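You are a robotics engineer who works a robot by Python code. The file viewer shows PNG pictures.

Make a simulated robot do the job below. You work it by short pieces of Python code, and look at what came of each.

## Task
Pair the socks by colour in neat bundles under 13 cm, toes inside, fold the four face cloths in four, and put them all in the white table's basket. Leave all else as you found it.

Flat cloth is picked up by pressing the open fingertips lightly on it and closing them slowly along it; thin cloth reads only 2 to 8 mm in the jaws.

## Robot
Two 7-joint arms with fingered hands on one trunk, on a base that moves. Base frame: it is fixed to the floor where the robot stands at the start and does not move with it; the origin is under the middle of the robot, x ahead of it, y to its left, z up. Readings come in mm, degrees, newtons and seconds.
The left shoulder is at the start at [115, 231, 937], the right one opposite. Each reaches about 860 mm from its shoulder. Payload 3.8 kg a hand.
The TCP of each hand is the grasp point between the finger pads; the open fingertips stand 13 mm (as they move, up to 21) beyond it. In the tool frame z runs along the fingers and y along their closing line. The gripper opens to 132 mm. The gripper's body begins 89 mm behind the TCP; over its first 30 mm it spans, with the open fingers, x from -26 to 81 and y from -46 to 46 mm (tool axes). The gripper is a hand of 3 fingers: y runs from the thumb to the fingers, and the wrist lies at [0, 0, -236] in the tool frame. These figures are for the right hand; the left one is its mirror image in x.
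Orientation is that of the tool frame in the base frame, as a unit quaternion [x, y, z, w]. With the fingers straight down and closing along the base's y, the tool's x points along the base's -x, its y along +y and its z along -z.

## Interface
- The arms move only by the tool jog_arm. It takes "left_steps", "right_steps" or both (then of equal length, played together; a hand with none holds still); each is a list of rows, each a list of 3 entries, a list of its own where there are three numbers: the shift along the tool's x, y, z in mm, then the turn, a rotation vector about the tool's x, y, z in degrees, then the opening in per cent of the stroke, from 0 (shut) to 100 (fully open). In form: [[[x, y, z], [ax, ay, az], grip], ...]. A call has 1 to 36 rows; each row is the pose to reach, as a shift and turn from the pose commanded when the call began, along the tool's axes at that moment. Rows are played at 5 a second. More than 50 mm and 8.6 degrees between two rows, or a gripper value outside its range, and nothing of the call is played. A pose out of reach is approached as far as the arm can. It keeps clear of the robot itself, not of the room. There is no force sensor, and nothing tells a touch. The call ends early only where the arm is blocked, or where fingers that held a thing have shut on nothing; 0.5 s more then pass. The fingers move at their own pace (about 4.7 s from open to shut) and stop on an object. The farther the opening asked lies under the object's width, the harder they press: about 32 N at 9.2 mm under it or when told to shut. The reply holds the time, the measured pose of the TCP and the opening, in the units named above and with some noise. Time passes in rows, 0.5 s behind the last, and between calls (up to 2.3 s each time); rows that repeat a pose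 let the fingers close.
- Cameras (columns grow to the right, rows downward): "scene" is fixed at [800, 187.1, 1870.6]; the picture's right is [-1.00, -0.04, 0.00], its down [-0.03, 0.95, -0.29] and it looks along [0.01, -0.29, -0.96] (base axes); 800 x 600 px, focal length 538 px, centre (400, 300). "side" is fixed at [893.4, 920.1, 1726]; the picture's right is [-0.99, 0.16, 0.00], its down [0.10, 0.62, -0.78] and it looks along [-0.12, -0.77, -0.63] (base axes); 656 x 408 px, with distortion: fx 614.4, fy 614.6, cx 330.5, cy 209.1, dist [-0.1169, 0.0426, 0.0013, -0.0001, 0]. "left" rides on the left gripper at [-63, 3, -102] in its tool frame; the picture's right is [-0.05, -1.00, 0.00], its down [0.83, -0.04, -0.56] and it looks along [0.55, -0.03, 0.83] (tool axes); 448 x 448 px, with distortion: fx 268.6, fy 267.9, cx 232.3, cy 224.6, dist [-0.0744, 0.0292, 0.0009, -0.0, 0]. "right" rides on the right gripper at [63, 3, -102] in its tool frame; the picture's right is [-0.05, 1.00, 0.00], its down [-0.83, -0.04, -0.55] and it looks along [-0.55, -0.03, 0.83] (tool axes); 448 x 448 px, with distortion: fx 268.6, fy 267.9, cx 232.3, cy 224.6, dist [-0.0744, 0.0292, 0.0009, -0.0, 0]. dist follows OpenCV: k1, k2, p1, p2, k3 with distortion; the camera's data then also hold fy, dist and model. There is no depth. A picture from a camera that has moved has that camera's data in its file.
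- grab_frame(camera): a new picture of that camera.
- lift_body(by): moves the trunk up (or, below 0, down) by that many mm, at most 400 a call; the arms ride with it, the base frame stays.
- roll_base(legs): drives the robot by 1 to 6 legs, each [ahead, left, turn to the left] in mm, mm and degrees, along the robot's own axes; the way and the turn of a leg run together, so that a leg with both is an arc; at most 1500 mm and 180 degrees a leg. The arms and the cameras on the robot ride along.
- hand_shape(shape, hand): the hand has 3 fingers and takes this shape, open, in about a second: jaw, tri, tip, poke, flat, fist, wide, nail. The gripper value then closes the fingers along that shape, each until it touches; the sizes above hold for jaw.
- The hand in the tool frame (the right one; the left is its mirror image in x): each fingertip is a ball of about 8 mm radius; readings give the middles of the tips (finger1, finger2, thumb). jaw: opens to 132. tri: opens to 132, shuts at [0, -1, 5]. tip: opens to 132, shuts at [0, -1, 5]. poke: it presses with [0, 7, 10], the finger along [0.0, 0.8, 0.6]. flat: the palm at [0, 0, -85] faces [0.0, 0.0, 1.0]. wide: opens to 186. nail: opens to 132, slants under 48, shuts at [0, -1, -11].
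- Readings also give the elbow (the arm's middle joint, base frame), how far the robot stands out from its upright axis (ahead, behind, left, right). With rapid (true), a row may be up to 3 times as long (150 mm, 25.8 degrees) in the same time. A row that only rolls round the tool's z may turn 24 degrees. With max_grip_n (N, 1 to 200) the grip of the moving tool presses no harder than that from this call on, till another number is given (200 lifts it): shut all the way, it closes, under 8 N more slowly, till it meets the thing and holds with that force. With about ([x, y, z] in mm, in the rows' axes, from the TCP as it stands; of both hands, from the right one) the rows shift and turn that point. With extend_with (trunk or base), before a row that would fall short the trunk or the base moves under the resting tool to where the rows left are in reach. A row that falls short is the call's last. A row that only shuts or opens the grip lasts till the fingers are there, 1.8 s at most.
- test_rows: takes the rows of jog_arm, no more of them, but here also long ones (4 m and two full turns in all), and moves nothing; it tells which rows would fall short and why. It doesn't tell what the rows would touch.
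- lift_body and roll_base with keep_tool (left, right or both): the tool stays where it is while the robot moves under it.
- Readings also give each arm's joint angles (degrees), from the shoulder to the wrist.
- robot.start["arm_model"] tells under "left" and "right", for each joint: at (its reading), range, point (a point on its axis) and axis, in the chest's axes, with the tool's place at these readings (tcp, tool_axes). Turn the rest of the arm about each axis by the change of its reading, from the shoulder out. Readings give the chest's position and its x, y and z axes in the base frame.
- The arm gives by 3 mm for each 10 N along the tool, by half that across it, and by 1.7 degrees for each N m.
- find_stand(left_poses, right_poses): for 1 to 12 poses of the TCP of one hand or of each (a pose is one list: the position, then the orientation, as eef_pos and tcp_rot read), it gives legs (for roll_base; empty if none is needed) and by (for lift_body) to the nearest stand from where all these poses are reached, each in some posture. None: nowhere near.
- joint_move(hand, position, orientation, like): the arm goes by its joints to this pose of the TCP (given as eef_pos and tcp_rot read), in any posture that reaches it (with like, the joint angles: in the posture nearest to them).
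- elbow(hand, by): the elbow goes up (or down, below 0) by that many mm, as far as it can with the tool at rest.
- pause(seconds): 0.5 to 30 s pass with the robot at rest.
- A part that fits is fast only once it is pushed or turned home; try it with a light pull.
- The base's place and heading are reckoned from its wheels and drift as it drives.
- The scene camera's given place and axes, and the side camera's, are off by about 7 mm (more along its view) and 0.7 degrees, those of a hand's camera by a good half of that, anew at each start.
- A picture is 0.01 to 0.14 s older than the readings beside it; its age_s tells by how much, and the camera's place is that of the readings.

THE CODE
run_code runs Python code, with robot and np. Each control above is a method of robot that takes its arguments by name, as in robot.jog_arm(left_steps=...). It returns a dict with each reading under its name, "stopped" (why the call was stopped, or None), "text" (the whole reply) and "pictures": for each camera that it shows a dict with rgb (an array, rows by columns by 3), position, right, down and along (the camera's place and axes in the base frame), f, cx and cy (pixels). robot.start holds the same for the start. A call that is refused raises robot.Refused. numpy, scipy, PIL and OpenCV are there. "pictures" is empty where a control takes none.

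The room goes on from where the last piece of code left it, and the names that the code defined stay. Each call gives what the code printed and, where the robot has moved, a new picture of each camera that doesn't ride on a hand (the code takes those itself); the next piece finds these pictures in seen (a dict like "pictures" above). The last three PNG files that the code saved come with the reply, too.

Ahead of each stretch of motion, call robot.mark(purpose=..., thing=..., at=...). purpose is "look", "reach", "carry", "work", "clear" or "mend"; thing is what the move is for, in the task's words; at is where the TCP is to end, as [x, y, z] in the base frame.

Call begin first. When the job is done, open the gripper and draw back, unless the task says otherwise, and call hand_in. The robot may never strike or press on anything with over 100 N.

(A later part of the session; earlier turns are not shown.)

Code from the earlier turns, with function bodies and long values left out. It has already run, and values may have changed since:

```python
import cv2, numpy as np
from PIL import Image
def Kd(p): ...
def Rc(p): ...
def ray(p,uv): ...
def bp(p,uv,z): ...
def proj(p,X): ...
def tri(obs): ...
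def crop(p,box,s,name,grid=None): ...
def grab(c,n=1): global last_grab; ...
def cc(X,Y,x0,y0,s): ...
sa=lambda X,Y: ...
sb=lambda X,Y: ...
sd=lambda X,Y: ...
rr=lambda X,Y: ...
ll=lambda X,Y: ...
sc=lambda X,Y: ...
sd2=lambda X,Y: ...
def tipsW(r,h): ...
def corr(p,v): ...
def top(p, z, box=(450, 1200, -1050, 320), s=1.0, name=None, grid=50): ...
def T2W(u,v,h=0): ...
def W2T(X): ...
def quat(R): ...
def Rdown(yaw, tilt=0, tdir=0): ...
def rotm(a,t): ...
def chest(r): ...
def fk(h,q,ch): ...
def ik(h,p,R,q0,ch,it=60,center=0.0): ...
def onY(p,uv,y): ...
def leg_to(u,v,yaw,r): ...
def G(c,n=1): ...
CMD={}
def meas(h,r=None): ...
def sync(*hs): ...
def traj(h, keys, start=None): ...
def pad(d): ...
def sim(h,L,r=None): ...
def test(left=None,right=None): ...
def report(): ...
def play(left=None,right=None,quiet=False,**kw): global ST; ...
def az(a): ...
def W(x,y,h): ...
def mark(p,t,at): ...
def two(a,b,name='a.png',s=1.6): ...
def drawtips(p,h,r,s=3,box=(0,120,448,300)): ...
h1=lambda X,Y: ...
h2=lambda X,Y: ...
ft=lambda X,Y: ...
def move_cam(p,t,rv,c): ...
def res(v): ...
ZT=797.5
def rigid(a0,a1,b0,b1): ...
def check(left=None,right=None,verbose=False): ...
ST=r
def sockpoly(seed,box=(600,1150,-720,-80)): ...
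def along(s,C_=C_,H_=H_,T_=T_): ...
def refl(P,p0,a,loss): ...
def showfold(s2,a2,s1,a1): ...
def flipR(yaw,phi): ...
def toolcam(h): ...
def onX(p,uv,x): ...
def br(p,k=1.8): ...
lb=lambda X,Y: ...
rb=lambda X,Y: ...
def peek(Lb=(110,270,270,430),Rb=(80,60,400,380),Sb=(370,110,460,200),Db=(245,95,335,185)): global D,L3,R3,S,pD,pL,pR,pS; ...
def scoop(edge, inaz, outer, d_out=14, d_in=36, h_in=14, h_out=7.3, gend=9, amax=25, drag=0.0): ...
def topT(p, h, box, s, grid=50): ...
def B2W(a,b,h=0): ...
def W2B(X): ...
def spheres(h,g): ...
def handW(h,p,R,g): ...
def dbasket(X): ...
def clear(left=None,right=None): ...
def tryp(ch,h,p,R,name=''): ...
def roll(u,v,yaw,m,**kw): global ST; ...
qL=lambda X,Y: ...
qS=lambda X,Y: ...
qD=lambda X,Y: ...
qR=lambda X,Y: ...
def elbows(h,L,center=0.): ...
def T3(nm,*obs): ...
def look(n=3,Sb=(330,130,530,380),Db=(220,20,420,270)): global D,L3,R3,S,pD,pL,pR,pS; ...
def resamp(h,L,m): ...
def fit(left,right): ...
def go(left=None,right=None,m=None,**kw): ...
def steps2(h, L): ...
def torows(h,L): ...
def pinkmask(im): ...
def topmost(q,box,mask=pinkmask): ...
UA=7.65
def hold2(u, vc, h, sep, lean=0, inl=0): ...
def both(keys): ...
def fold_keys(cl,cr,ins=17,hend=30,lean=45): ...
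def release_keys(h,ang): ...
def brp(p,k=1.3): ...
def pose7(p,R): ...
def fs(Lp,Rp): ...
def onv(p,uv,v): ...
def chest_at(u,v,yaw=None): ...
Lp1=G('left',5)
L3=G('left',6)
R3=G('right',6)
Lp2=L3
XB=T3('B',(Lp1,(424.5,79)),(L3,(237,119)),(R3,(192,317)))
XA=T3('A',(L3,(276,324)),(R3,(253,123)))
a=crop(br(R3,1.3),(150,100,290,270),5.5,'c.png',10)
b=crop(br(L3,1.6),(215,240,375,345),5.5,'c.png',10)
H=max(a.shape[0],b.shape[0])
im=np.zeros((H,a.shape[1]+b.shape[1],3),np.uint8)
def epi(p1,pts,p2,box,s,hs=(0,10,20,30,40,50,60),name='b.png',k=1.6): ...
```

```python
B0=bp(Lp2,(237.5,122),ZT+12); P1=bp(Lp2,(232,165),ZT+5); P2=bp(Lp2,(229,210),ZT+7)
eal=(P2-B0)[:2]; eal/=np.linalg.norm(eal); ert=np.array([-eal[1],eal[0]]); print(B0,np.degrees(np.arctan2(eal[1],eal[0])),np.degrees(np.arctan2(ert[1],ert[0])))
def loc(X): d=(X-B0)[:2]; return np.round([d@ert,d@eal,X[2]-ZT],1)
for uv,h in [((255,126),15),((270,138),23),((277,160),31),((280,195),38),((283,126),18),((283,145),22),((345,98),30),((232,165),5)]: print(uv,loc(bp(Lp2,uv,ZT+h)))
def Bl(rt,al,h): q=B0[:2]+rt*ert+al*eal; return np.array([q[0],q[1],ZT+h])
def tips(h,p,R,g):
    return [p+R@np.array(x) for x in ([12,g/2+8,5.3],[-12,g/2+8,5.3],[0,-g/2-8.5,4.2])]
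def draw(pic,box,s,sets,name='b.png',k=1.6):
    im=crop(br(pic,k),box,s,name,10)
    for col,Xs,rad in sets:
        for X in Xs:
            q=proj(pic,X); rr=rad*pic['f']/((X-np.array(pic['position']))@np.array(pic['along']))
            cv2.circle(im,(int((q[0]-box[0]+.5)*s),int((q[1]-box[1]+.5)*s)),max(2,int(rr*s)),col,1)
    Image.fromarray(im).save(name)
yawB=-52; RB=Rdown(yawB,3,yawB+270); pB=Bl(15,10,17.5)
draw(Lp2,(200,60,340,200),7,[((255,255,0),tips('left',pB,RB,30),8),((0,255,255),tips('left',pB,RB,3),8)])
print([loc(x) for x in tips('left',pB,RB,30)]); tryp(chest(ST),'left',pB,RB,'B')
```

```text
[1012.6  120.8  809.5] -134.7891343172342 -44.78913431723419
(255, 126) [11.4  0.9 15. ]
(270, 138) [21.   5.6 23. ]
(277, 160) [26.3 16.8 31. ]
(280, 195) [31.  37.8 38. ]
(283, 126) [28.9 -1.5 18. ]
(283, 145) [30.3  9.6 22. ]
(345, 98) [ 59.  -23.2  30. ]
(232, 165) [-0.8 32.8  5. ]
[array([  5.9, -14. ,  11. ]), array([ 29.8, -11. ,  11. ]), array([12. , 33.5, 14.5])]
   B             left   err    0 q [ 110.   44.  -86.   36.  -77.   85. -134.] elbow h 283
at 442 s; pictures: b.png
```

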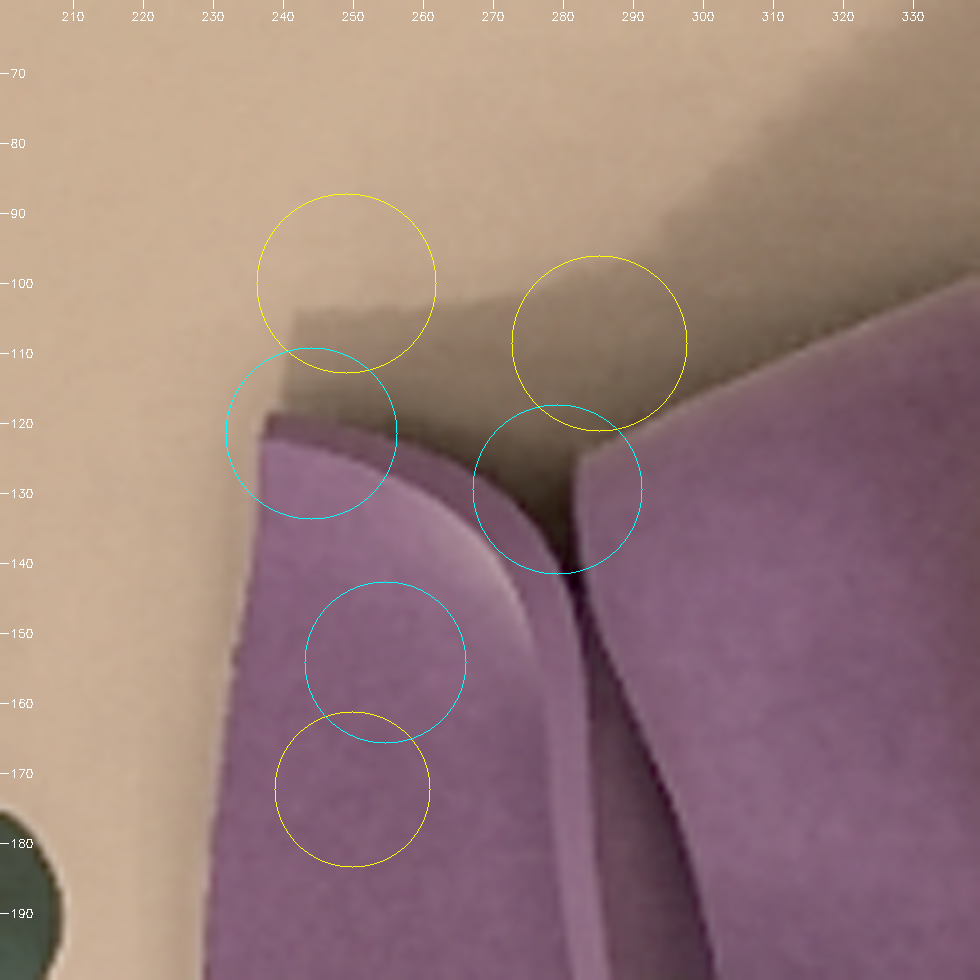

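```python
yawB=-49; RB=Rdown(yawB,3,yawB+270); pB=Bl(13,8,17.5)
print([loc(x) for x in tips('left',pB,RB,26)])
Lt=traj('left',[(6,Bl(11,8,80),Rdown(0),28),(6,Bl(13,8,42),RB,26),(3,Bl(13,8,22),RB,26)])
Rt=traj('right',[(5,T2W(370,-490,150),Rdown(92,15,100),34),(10,T2W(310,-630,215),Rdown(100,58,100),34)])
elbows('left',Lt);elbows('right',Rt)
r=go(Lt,Rt,('reach','purple face cloth','left'))
peek((130,100,350,320),(100,60,400,360),(250,380,330,460),(160,270,240,350))
```

```text
[array([  2.6, -13.5,  11.1]), array([ 26.5, -11.8,  11.1]), array([11.4, 29.6, 14.4])]
left lowest elbow 14 [ 218.2 -185.9  291.4] [ 112.   44.  -91.   36.  -73.   84. -132.] max err 0.0
right lowest elbow 14 [   81.6 -1007.5   295.4] [ 87.  83. -47. 104. -39.  62.  31.] max err 0.0
clear {'basket': (264.3, 14, 'right'), 'table': (7.9, 14, 'left'), 'knuckle': (25.2, 14, 'left'), 'wall': (33.3, 5, 'left'), 'hands': (88.6, 0)}
left T [ 500.7 -241.6   22.2] W [1015.9  105.   819.7] err [-0.3 -1.   0.2] rot 0.3 w 25.4 tips [[-11.9, 21.3, 4.2], [11.6, 21.0, 6.5], [-0.2, -22.2, 4.0]] q [ 112.   44.  -89.   36.  -74.   85. -132.] elb [728.9, 122.0, 1087.1]
right T [ 310.6 -630.7  216. ] W [ 879.3 -305.9 1013.5] err [ 0.7 -0.6  1. ] rot 0.2 w 32.8 tips [[11.9, 25.0, 4.9], [-11.6, 24.7, 4.7], [0.1, -26.3, 3.9]] q [ 87.  83. -48. 104. -38.  62.  31.] elb [702.0, -710.1, 1096.0]
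t 445.1 chest [413.4, -237.7, 1078.6]
at 445 s; pictures: scene, side, a.png, b.png
```

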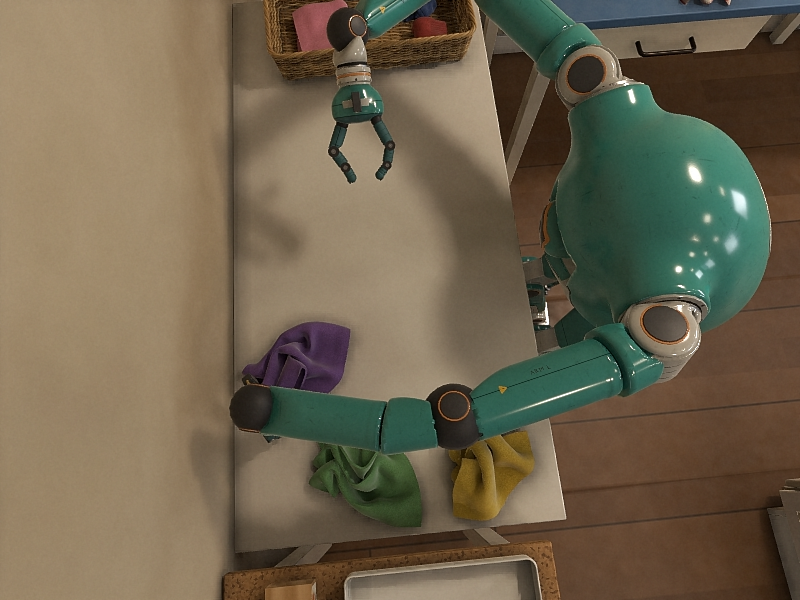

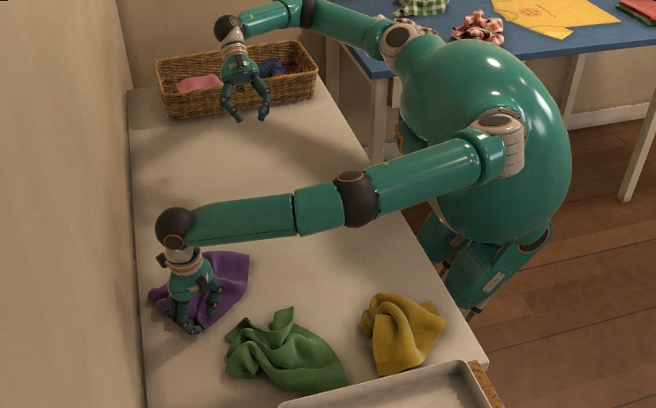

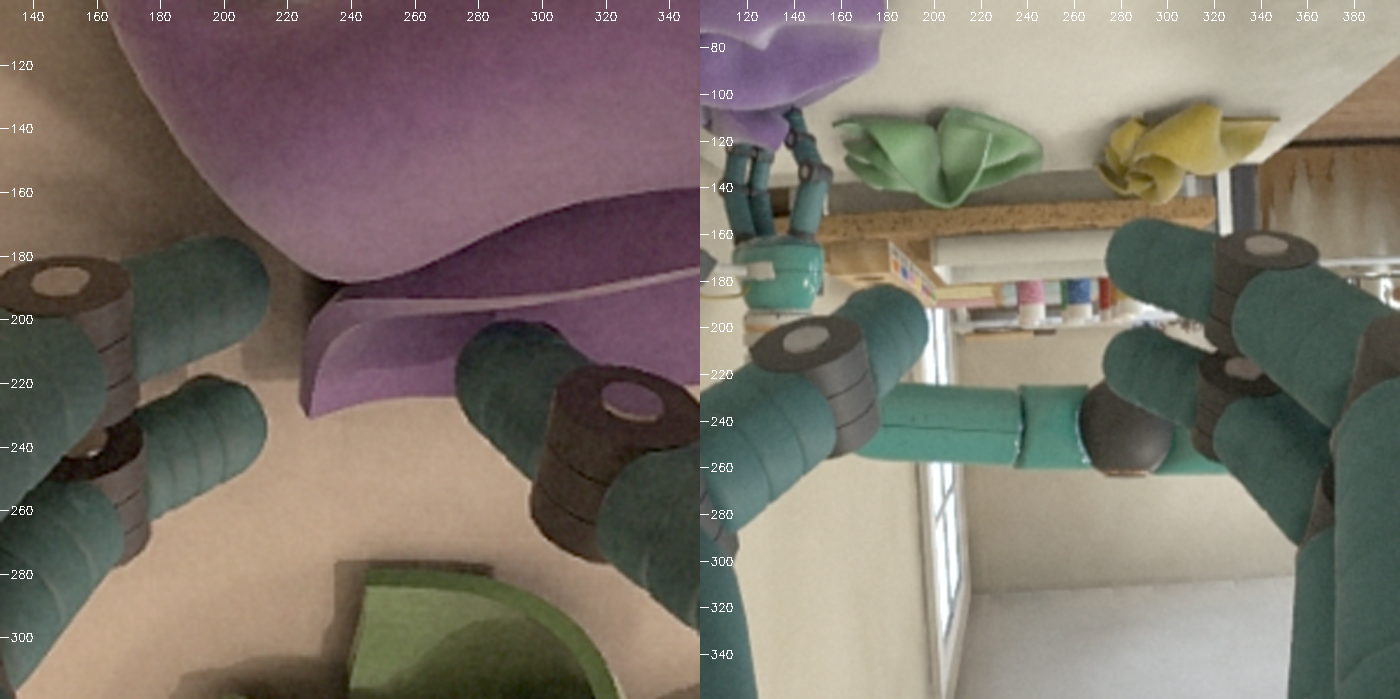

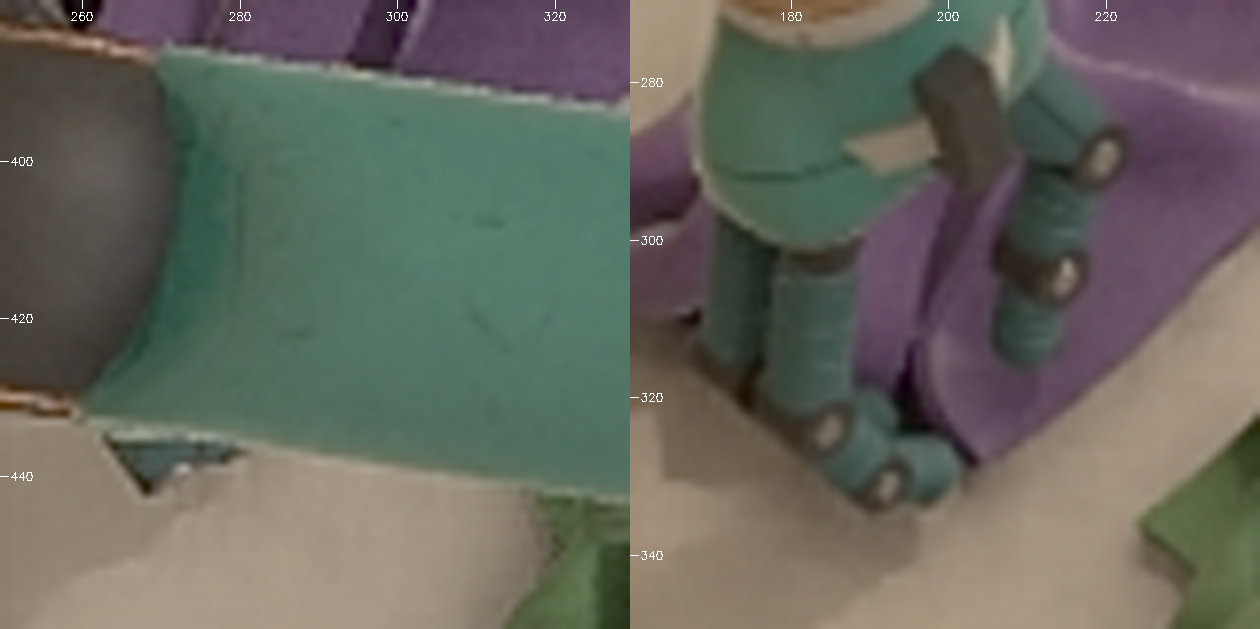

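```python
X=T3('tip',(Lp2,(237.5,122)),(L3,(227,231))); print(loc(X))
rows=[(Bl(12.5,8,17),RB,26.),(Bl(12.5,8,16.6),RB,26.)]
for i in range(1,7):
    g=26*(1-i/6); rows.append((Bl(12.5,8+9*min(1,(26-g)/22),16.6),Rdown(yawB,3*(1-i/8),yawB+270),g))
rows+=[rows[-1]]*2
r=go(rows,None,('reach','purple face cloth','left'))
peek((130,100,350,320),(100,60,400,360),(250,380,330,460),(160,270,240,350))
```

```text
tip [1012.  121.] h 10 [0.1, 0.1]
[ 0.1  0.3 10.2]
clear {'basket': (264.3, 9, 'right'), 'table': (2.5, 1, 'left'), 'knuckle': (19.8, 1, 'left'), 'wall': (54.7, 1, 'left'), 'hands': (362.4, 7)}
left T [ 493.3 -246.6   16.9] W [1009.2   99.1  814.4] err [-0.3 -0.8  0.3] rot 0.4 w 5.6 tips [[-12.1, 6.5, 2.7], [12.2, 1.2, 1.3], [0.1, -2.8, -1.6]] q [ 113.   48.  -93.   46.  -73.   80. -126.] elb [720.1, 142.9, 1096.1]
right T [ 310.7 -630.3  215.5] W [ 879.3 -305.5 1013. ] err [ 0.7 -0.2  0.5] rot 0.2 w 32.8 tips [[11.9, 25.0, 4.9], [-11.6, 24.7, 4.7], [0.1, -26.3, 3.9]] q [ 89.  84. -50. 104. -38.  62.  31.] elb [702.0, -710.0, 1098.0]
t 447.6 chest [414.0, -237.6, 1075.8]
at 448 s; pictures: scene, side, a.png, b.png
```

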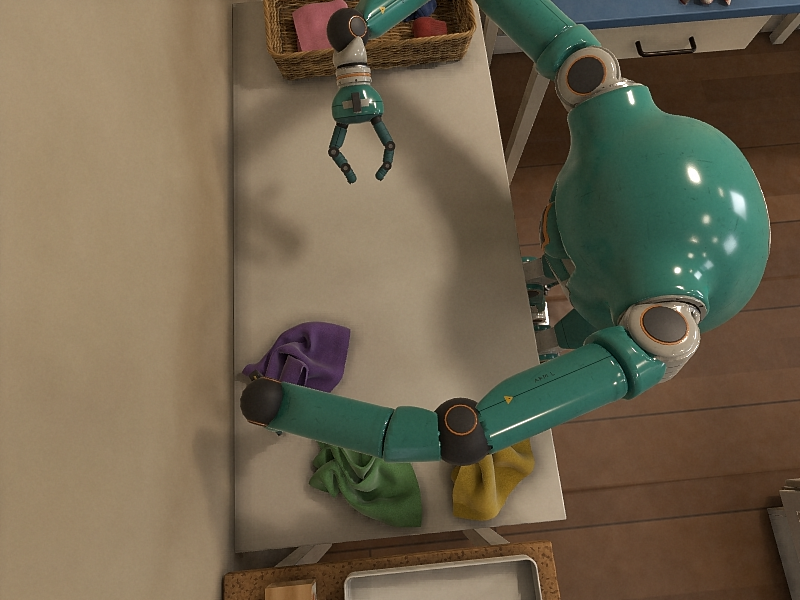

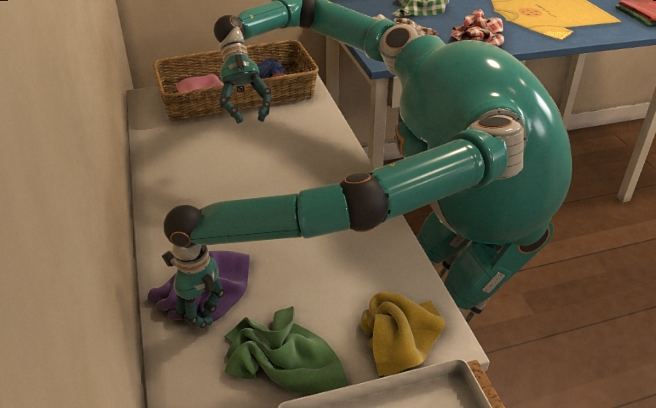

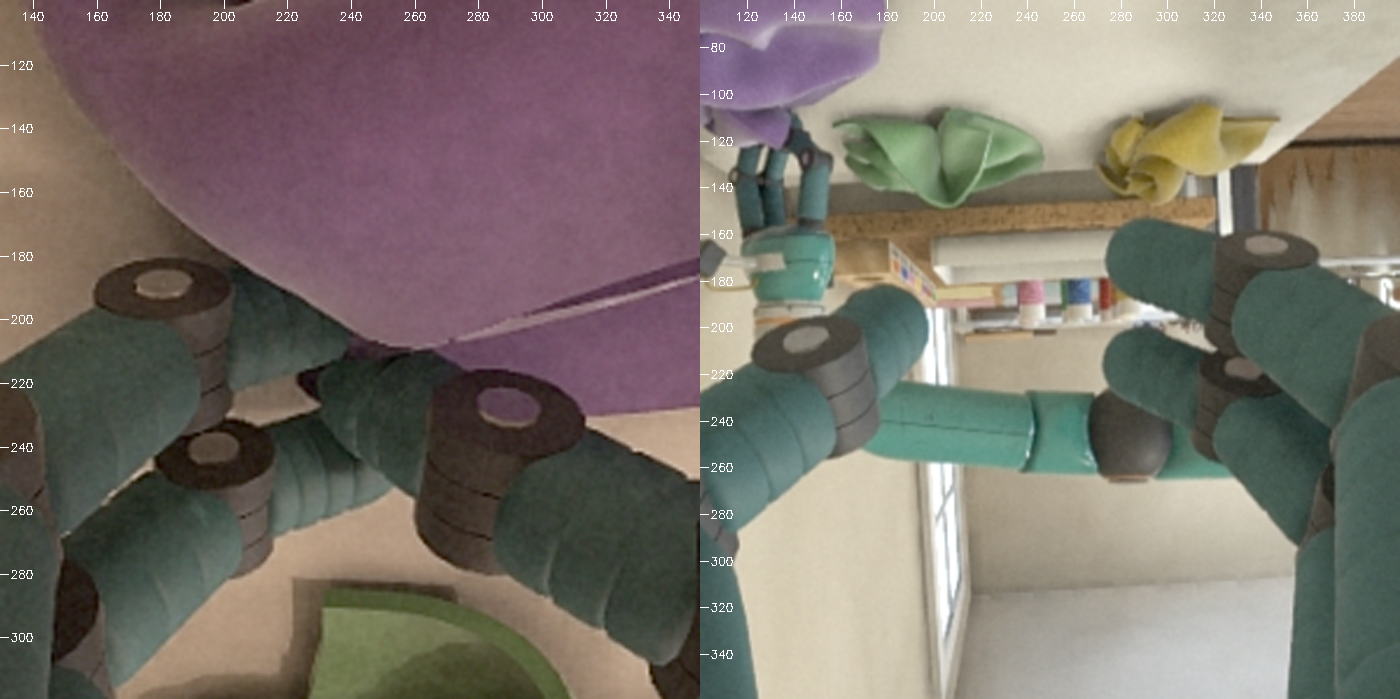

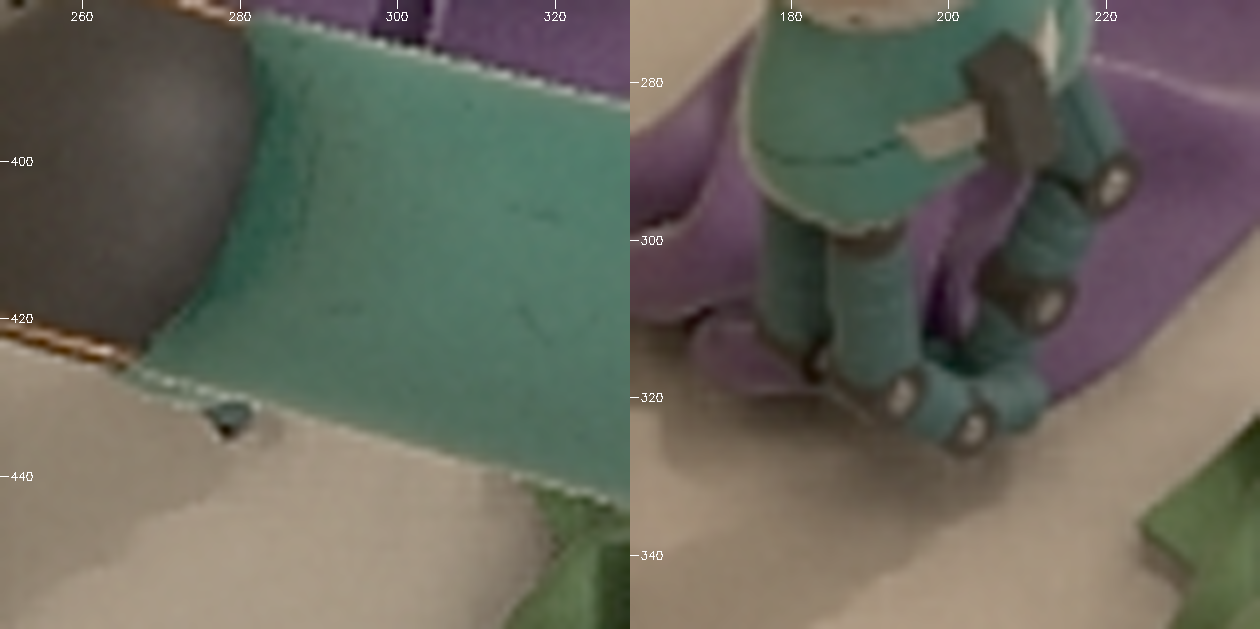

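```python
p,R=CMD['left']; t=W2T(p)
Lt=traj('left',[(4,T2W(t[0]-8,t[1]-3,60),R,0)])
r=go(Lt,None,('carry','purple face cloth','left'))
peek((130,100,350,320),(60,20,260,220),(250,380,330,460),(160,260,240,340))
```

```text
clear {'basket': (264.3, 3, 'right'), 'table': (12.8, 0, 'left'), 'knuckle': (30.6, 0, 'left'), 'wall': (67.1, 0, 'left'), 'hands': (351.0, 3)}
left T [ 484.7 -249.3   60.5] W [1001.1   95.2  858. ] err [-0.9 -0.7  0.5] rot 0.4 w 2.2 tips [[-12.4, 6.0, 4.2], [12.2, -1.4, 0.7], [-0.2, -1.3, -0.1]] q [ 117.   52.  -92.   52.  -73.   84. -123.] elb [712.0, 153.0, 1122.1]
right T [ 310.6 -630.2  215.4] W [ 879.2 -305.4 1012.9] err [ 0.6 -0.1  0.4] rot 0.2 w 32.8 tips [[11.9, 25.0, 4.9], [-11.6, 24.7, 4.7], [0.1, -26.3, 3.9]] q [ 89.  84. -50. 104. -38.  62.  31.] elb [702.0, -710.0, 1098.0]
t 448.8 chest [413.9, -237.6, 1075.9]
at 449 s; pictures: scene, side, a.png, b.png
```

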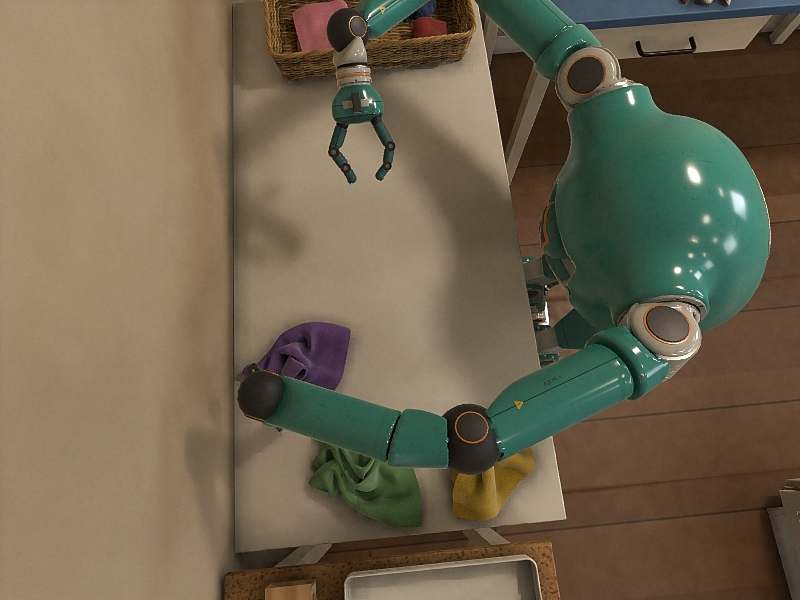

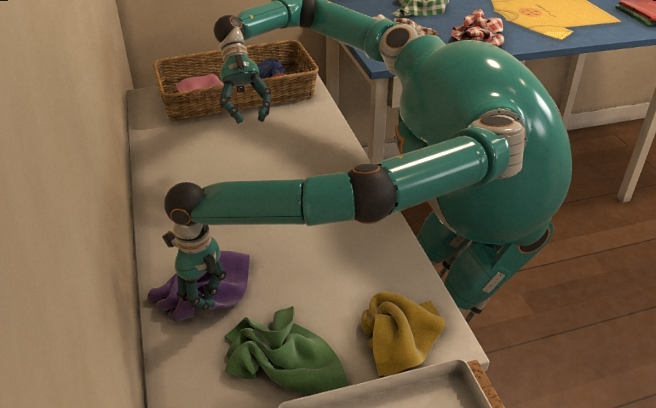

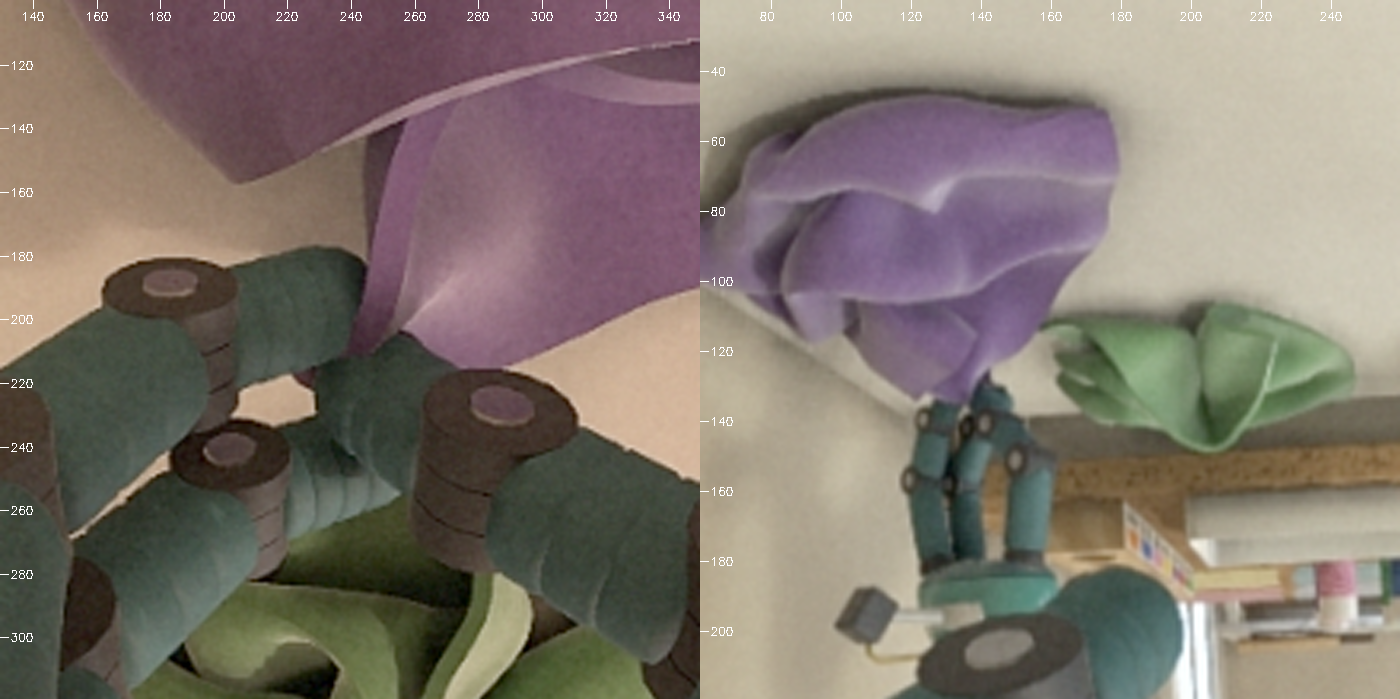

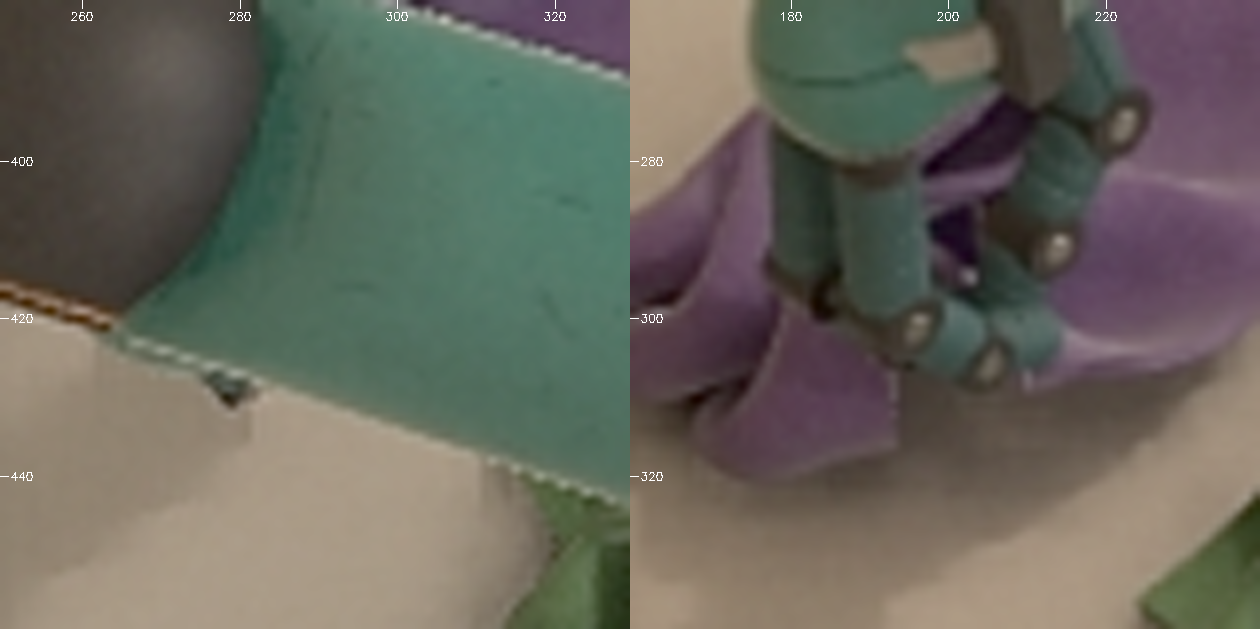

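```python
Lt=traj('left',[(5,T2W(462,-275,170),Rdown(-35,5,UA),0),(6,T2W(400,-350,310),Rdown(-10,16,UA),0),(7,T2W(340,-430,420),Rdown(20,25,UA),0)])
elbows('left',Lt)
r=go(Lt,None,('carry','purple face cloth','left'))
look(3,(240,160,440,380),(130,40,330,300))
```

```text
left lowest elbow 0 [ 201.6 -145.2  334.5] [ 119.   54.  -92.   56.  -74.   83. -118.] max err 0.0
clear {'basket': (264.3, 17, 'right'), 'table': (61.7, 0, 'left'), 'knuckle': (79.8, 0, 'left'), 'wall': (75.9, 0, 'left'), 'hands': (252.3, 14)}
left T [ 340.1 -430.7  420.8] W [ 881.9 -103.8 1218.3] err [ 0.2 -0.7  0.8] rot 0.2 w 0.8 tips [[-12.0, 5.9, 3.3], [12.3, -2.5, 1.2], [0.2, -0.9, -0.1]] q [160.  54. -88.  83. -70.  96. -15.] elb [622.8, 112.0, 1327.0]
right T [ 310.8 -630.2  215.3] W [ 879.4 -305.4 1012.8] err [ 0.8 -0.1  0.3] rot 0.2 w 32.8 tips [[11.9, 25.0, 4.9], [-11.6, 24.7, 4.7], [0.1, -26.3, 3.9]] q [ 88.  84. -50. 104. -38.  61.  30.] elb [702.1, -710.0, 1099.1]
t 452.9 chest [413.4, -237.7, 1078.2]
at 455 s; pictures: scene, side, a.png, b.png
```

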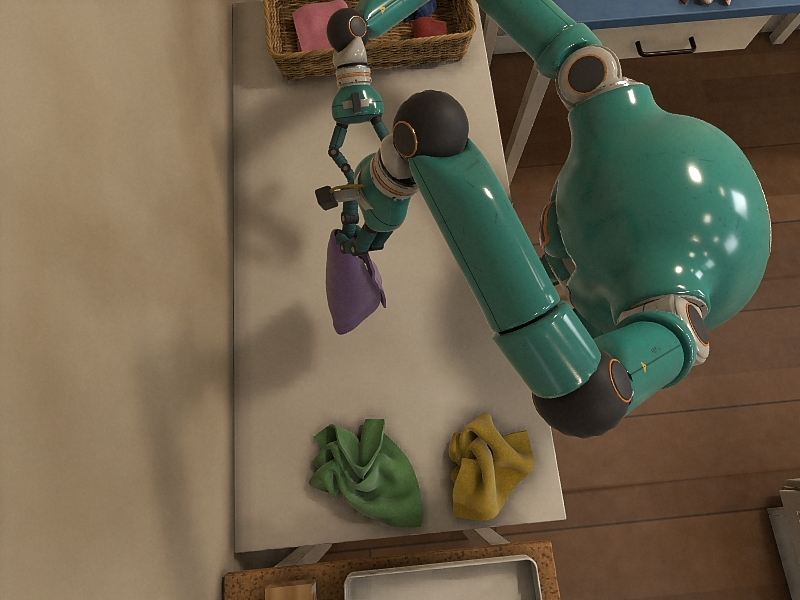

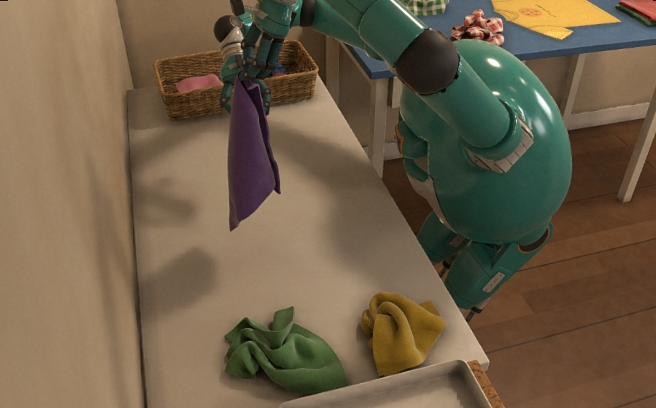

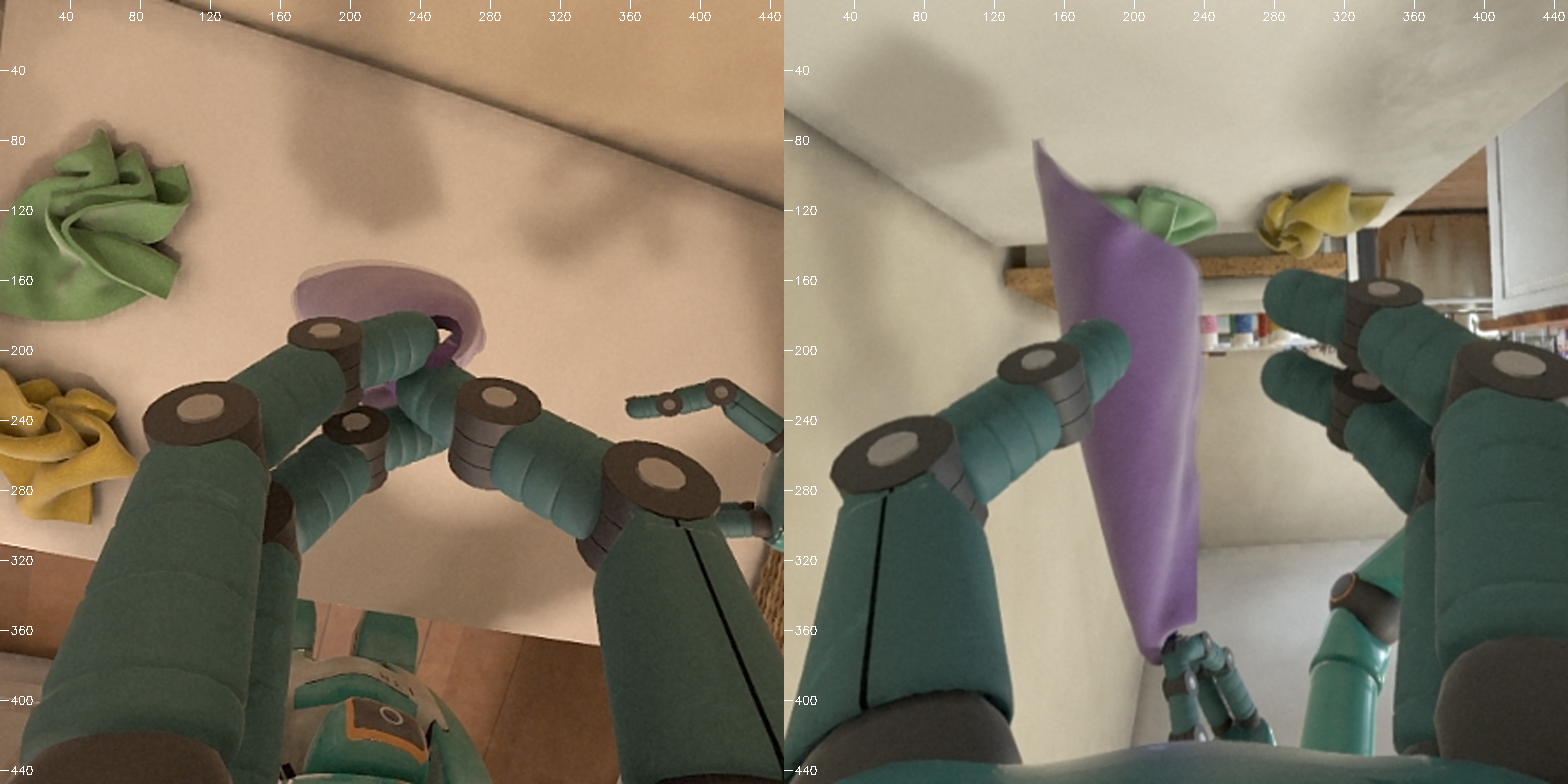

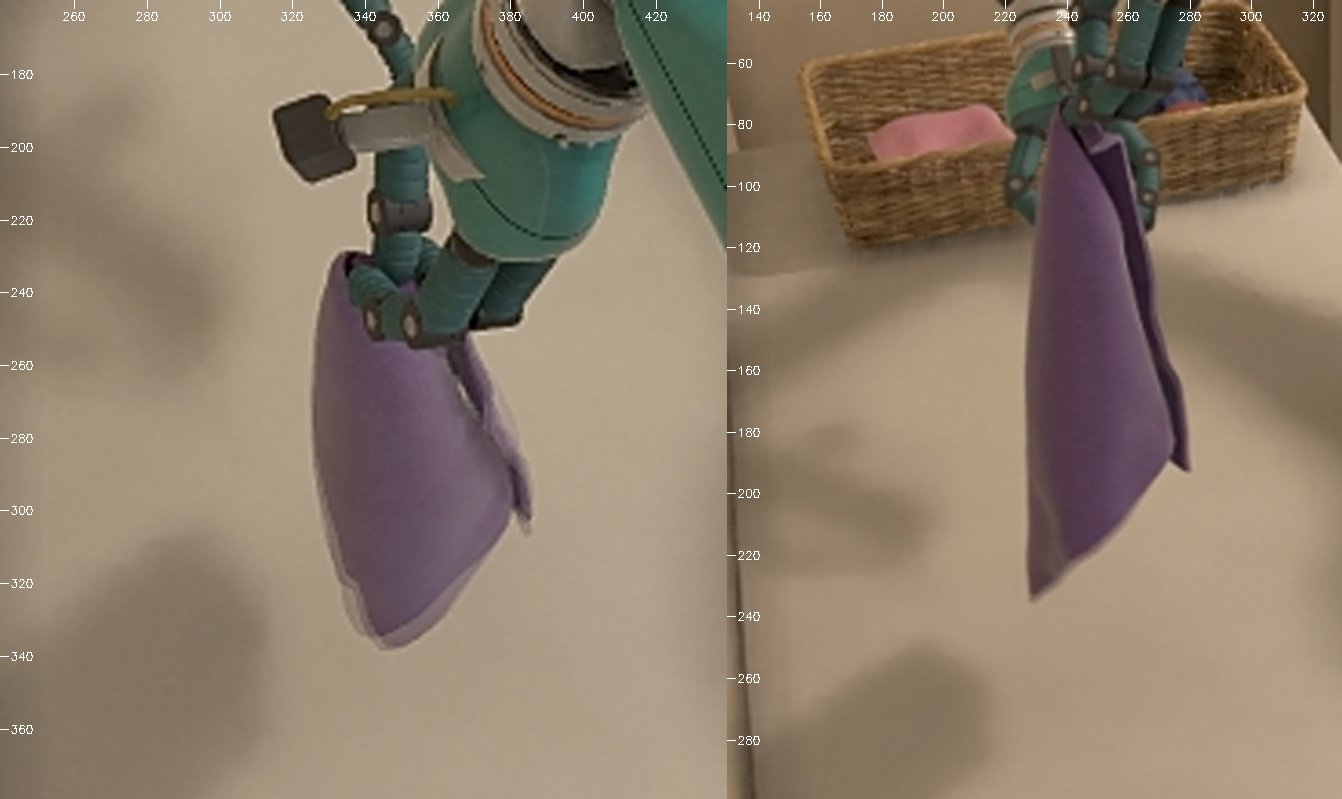

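```python
L3=G('left',1);R3=G('right',1);S=G('scene',1);D=G('side',1)
a=crop(br(S,1.9),(315,220,405,345),7,'b.png',10); b=crop(br(D,1.9),(210,60,300,240),875/180,'b.png',10); Image.fromarray(np.hstack([a[:874],b[:874]])).save('b.png')
a=crop(br(L3,1.6),(160,140,310,270),6,'a.png',10); b=crop(br(R3,1.6),(170,310,280,420),780/110,'a.png',10); Image.fromarray(np.hstack([a[:779],b[:779]])).save('a.png')
```

```text
at 458 s; pictures: b.png, a.png
```

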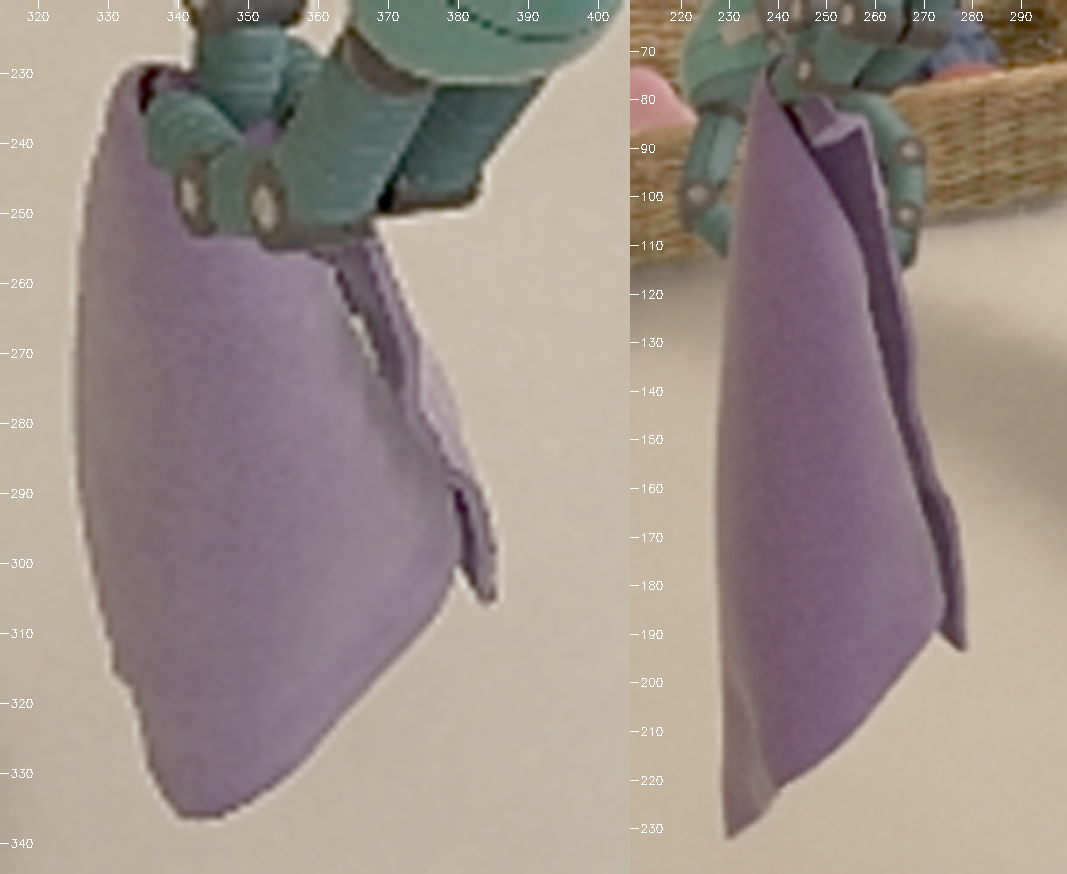

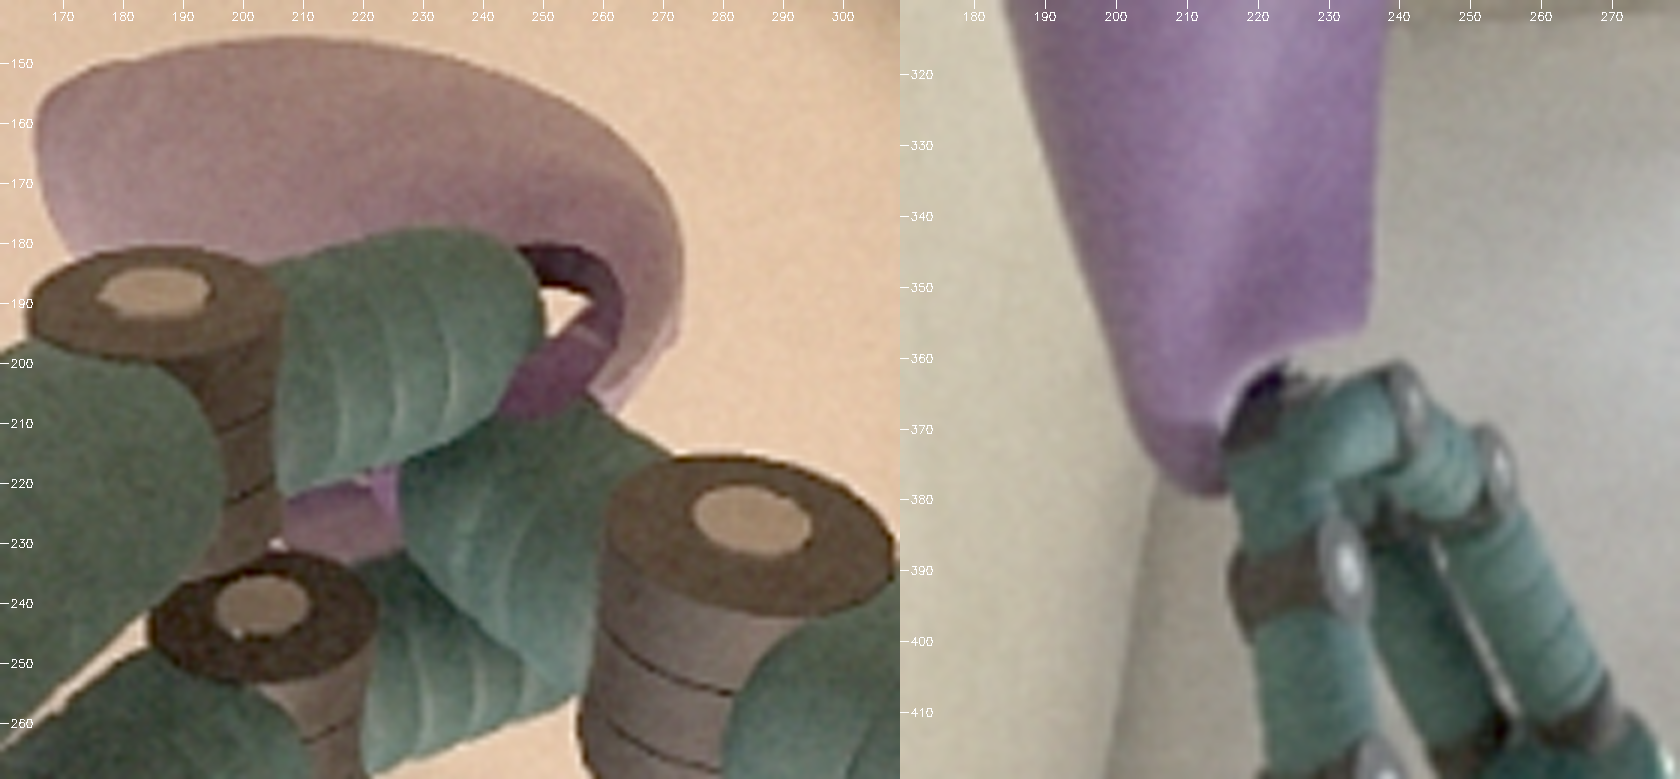

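```python
S=G('scene',1);D=G('side',1);R3=G('right',1);L3=G('left',1)
a=crop(br(S,2.0),(350,260,400,325),13,'b.png',5); b=crop(br(D,2.0),(245,140,295,205),13,'b.png',5); Image.fromarray(np.hstack([a,b])).save('b.png')
crop(br(R3,1.3),(120,60,280,260),4,'a.png',10)
for nm,s_,d_ in [('A*',(385,305.5),(279,193)),('C',(380,301),(273,187)),('D',(337,330),(230,232))]:
    X=T3(nm,(S,s_),(D,d_)); print(W2T(X),proj(R3,X))
```

```text
A* [837. -77.] h 163 [0.7, 0.7]
[ 299.5 -397.9  163.4] [239.3 171.2]
C [847. -81.] h 177 [2.0, 2.0]
[ 308.7 -403.3  176.7] [232.8 181.1]
D [936. -46.] h 97 [8.7, 8.7]
[ 401.6 -380.4   96.7] [162.3 128.9]
at 458 s; pictures: b.png, a.png
```

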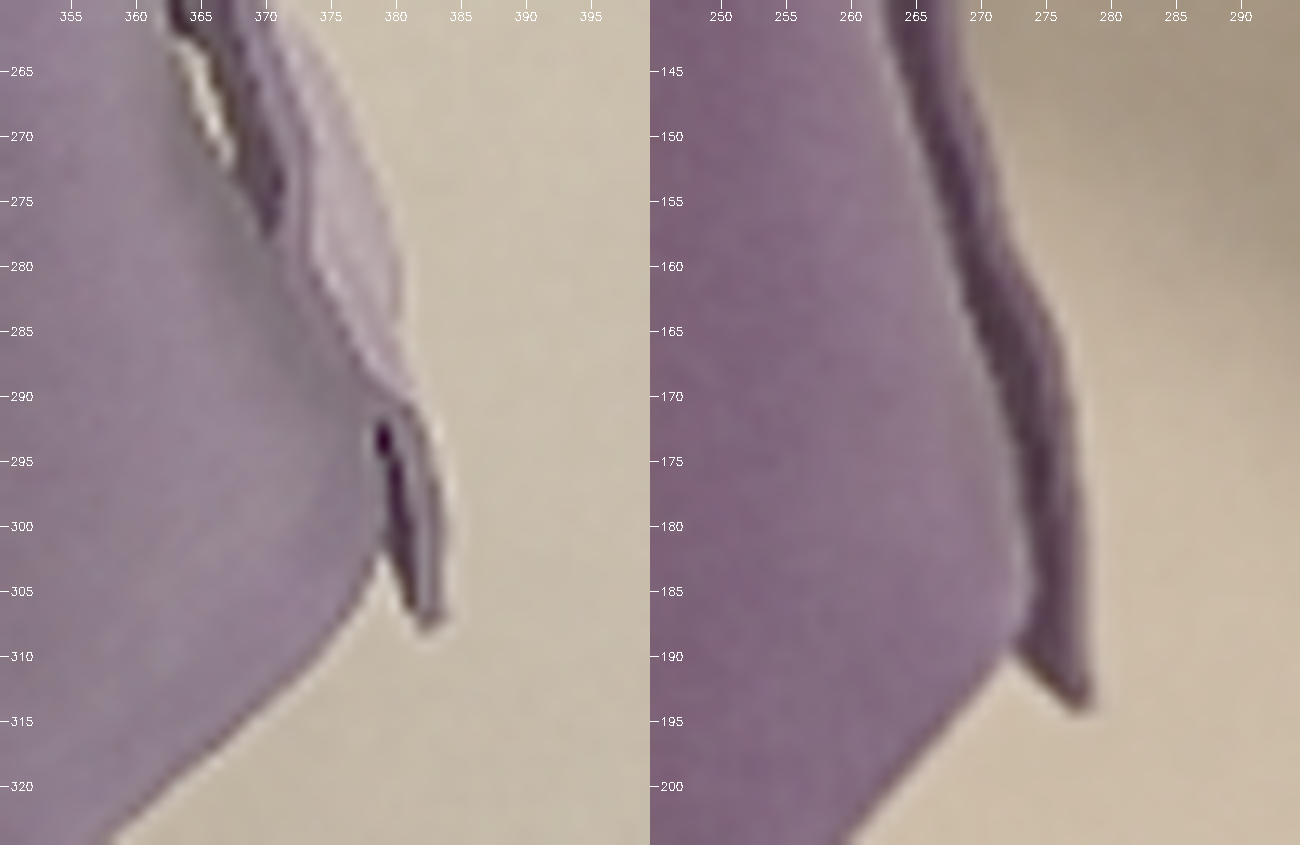

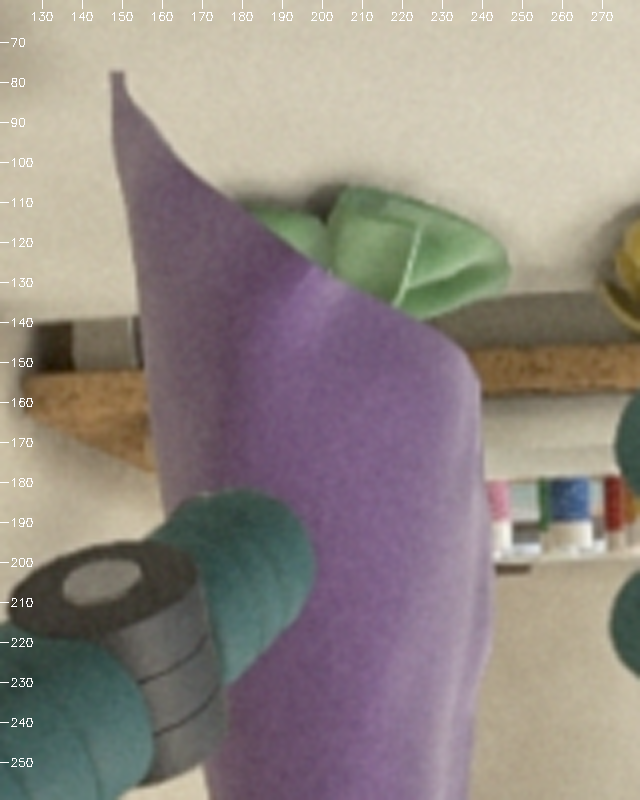

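```python
Lt=traj('left',[(8,T2W(340,-435,425),Rdown(85,28,-15),0),(9,T2W(340,-440,430),Rdown(150,32,-40),0)])
elbows('left',Lt)
r=go(Lt,None,('work','purple face cloth','left'))
look(1,(290,170,430,350),(190,40,330,260))
```

```text
left lowest elbow 16 [  84.8 -125.7  525.1] [164.  65. -98.  87. -52.  75. 109.] max err 0.0
resampled 17 -> 18
clear {'basket': (264.3, 17, 'right'), 'table': (194.2, 17, 'right'), 'knuckle': (197.3, 17, 'right'), 'wall': (244.8, 17, 'right'), 'hands': (249.4, 8)}
left T [ 339.5 -440.3  430.7] W [ 882.6 -113.4 1228.2] err [-0.4 -0.4  0.7] rot 0.3 w 0.2 tips [[-12.0, 6.4, 4.7], [12.3, -2.5, 1.2], [0.2, -0.9, -0.1]] q [153.  65. -81.  87. -60.  82. 114.] elb [614.1, 171.8, 1295.0]
right T [ 310.7 -630.3  215.4] W [ 879.3 -305.5 1012.9] err [ 0.7 -0.2  0.4] rot 0.2 w 32.8 tips [[11.9, 25.0, 4.9], [-11.6, 24.7, 4.7], [0.1, -26.3, 3.9]] q [ 88.  84. -50. 104. -38.  61.  30.] elb [701.0, -710.1, 1100.1]
t 462.0 chest [413.2, -237.9, 1078.6]
at 463 s; pictures: scene, side, a.png, b.png
```

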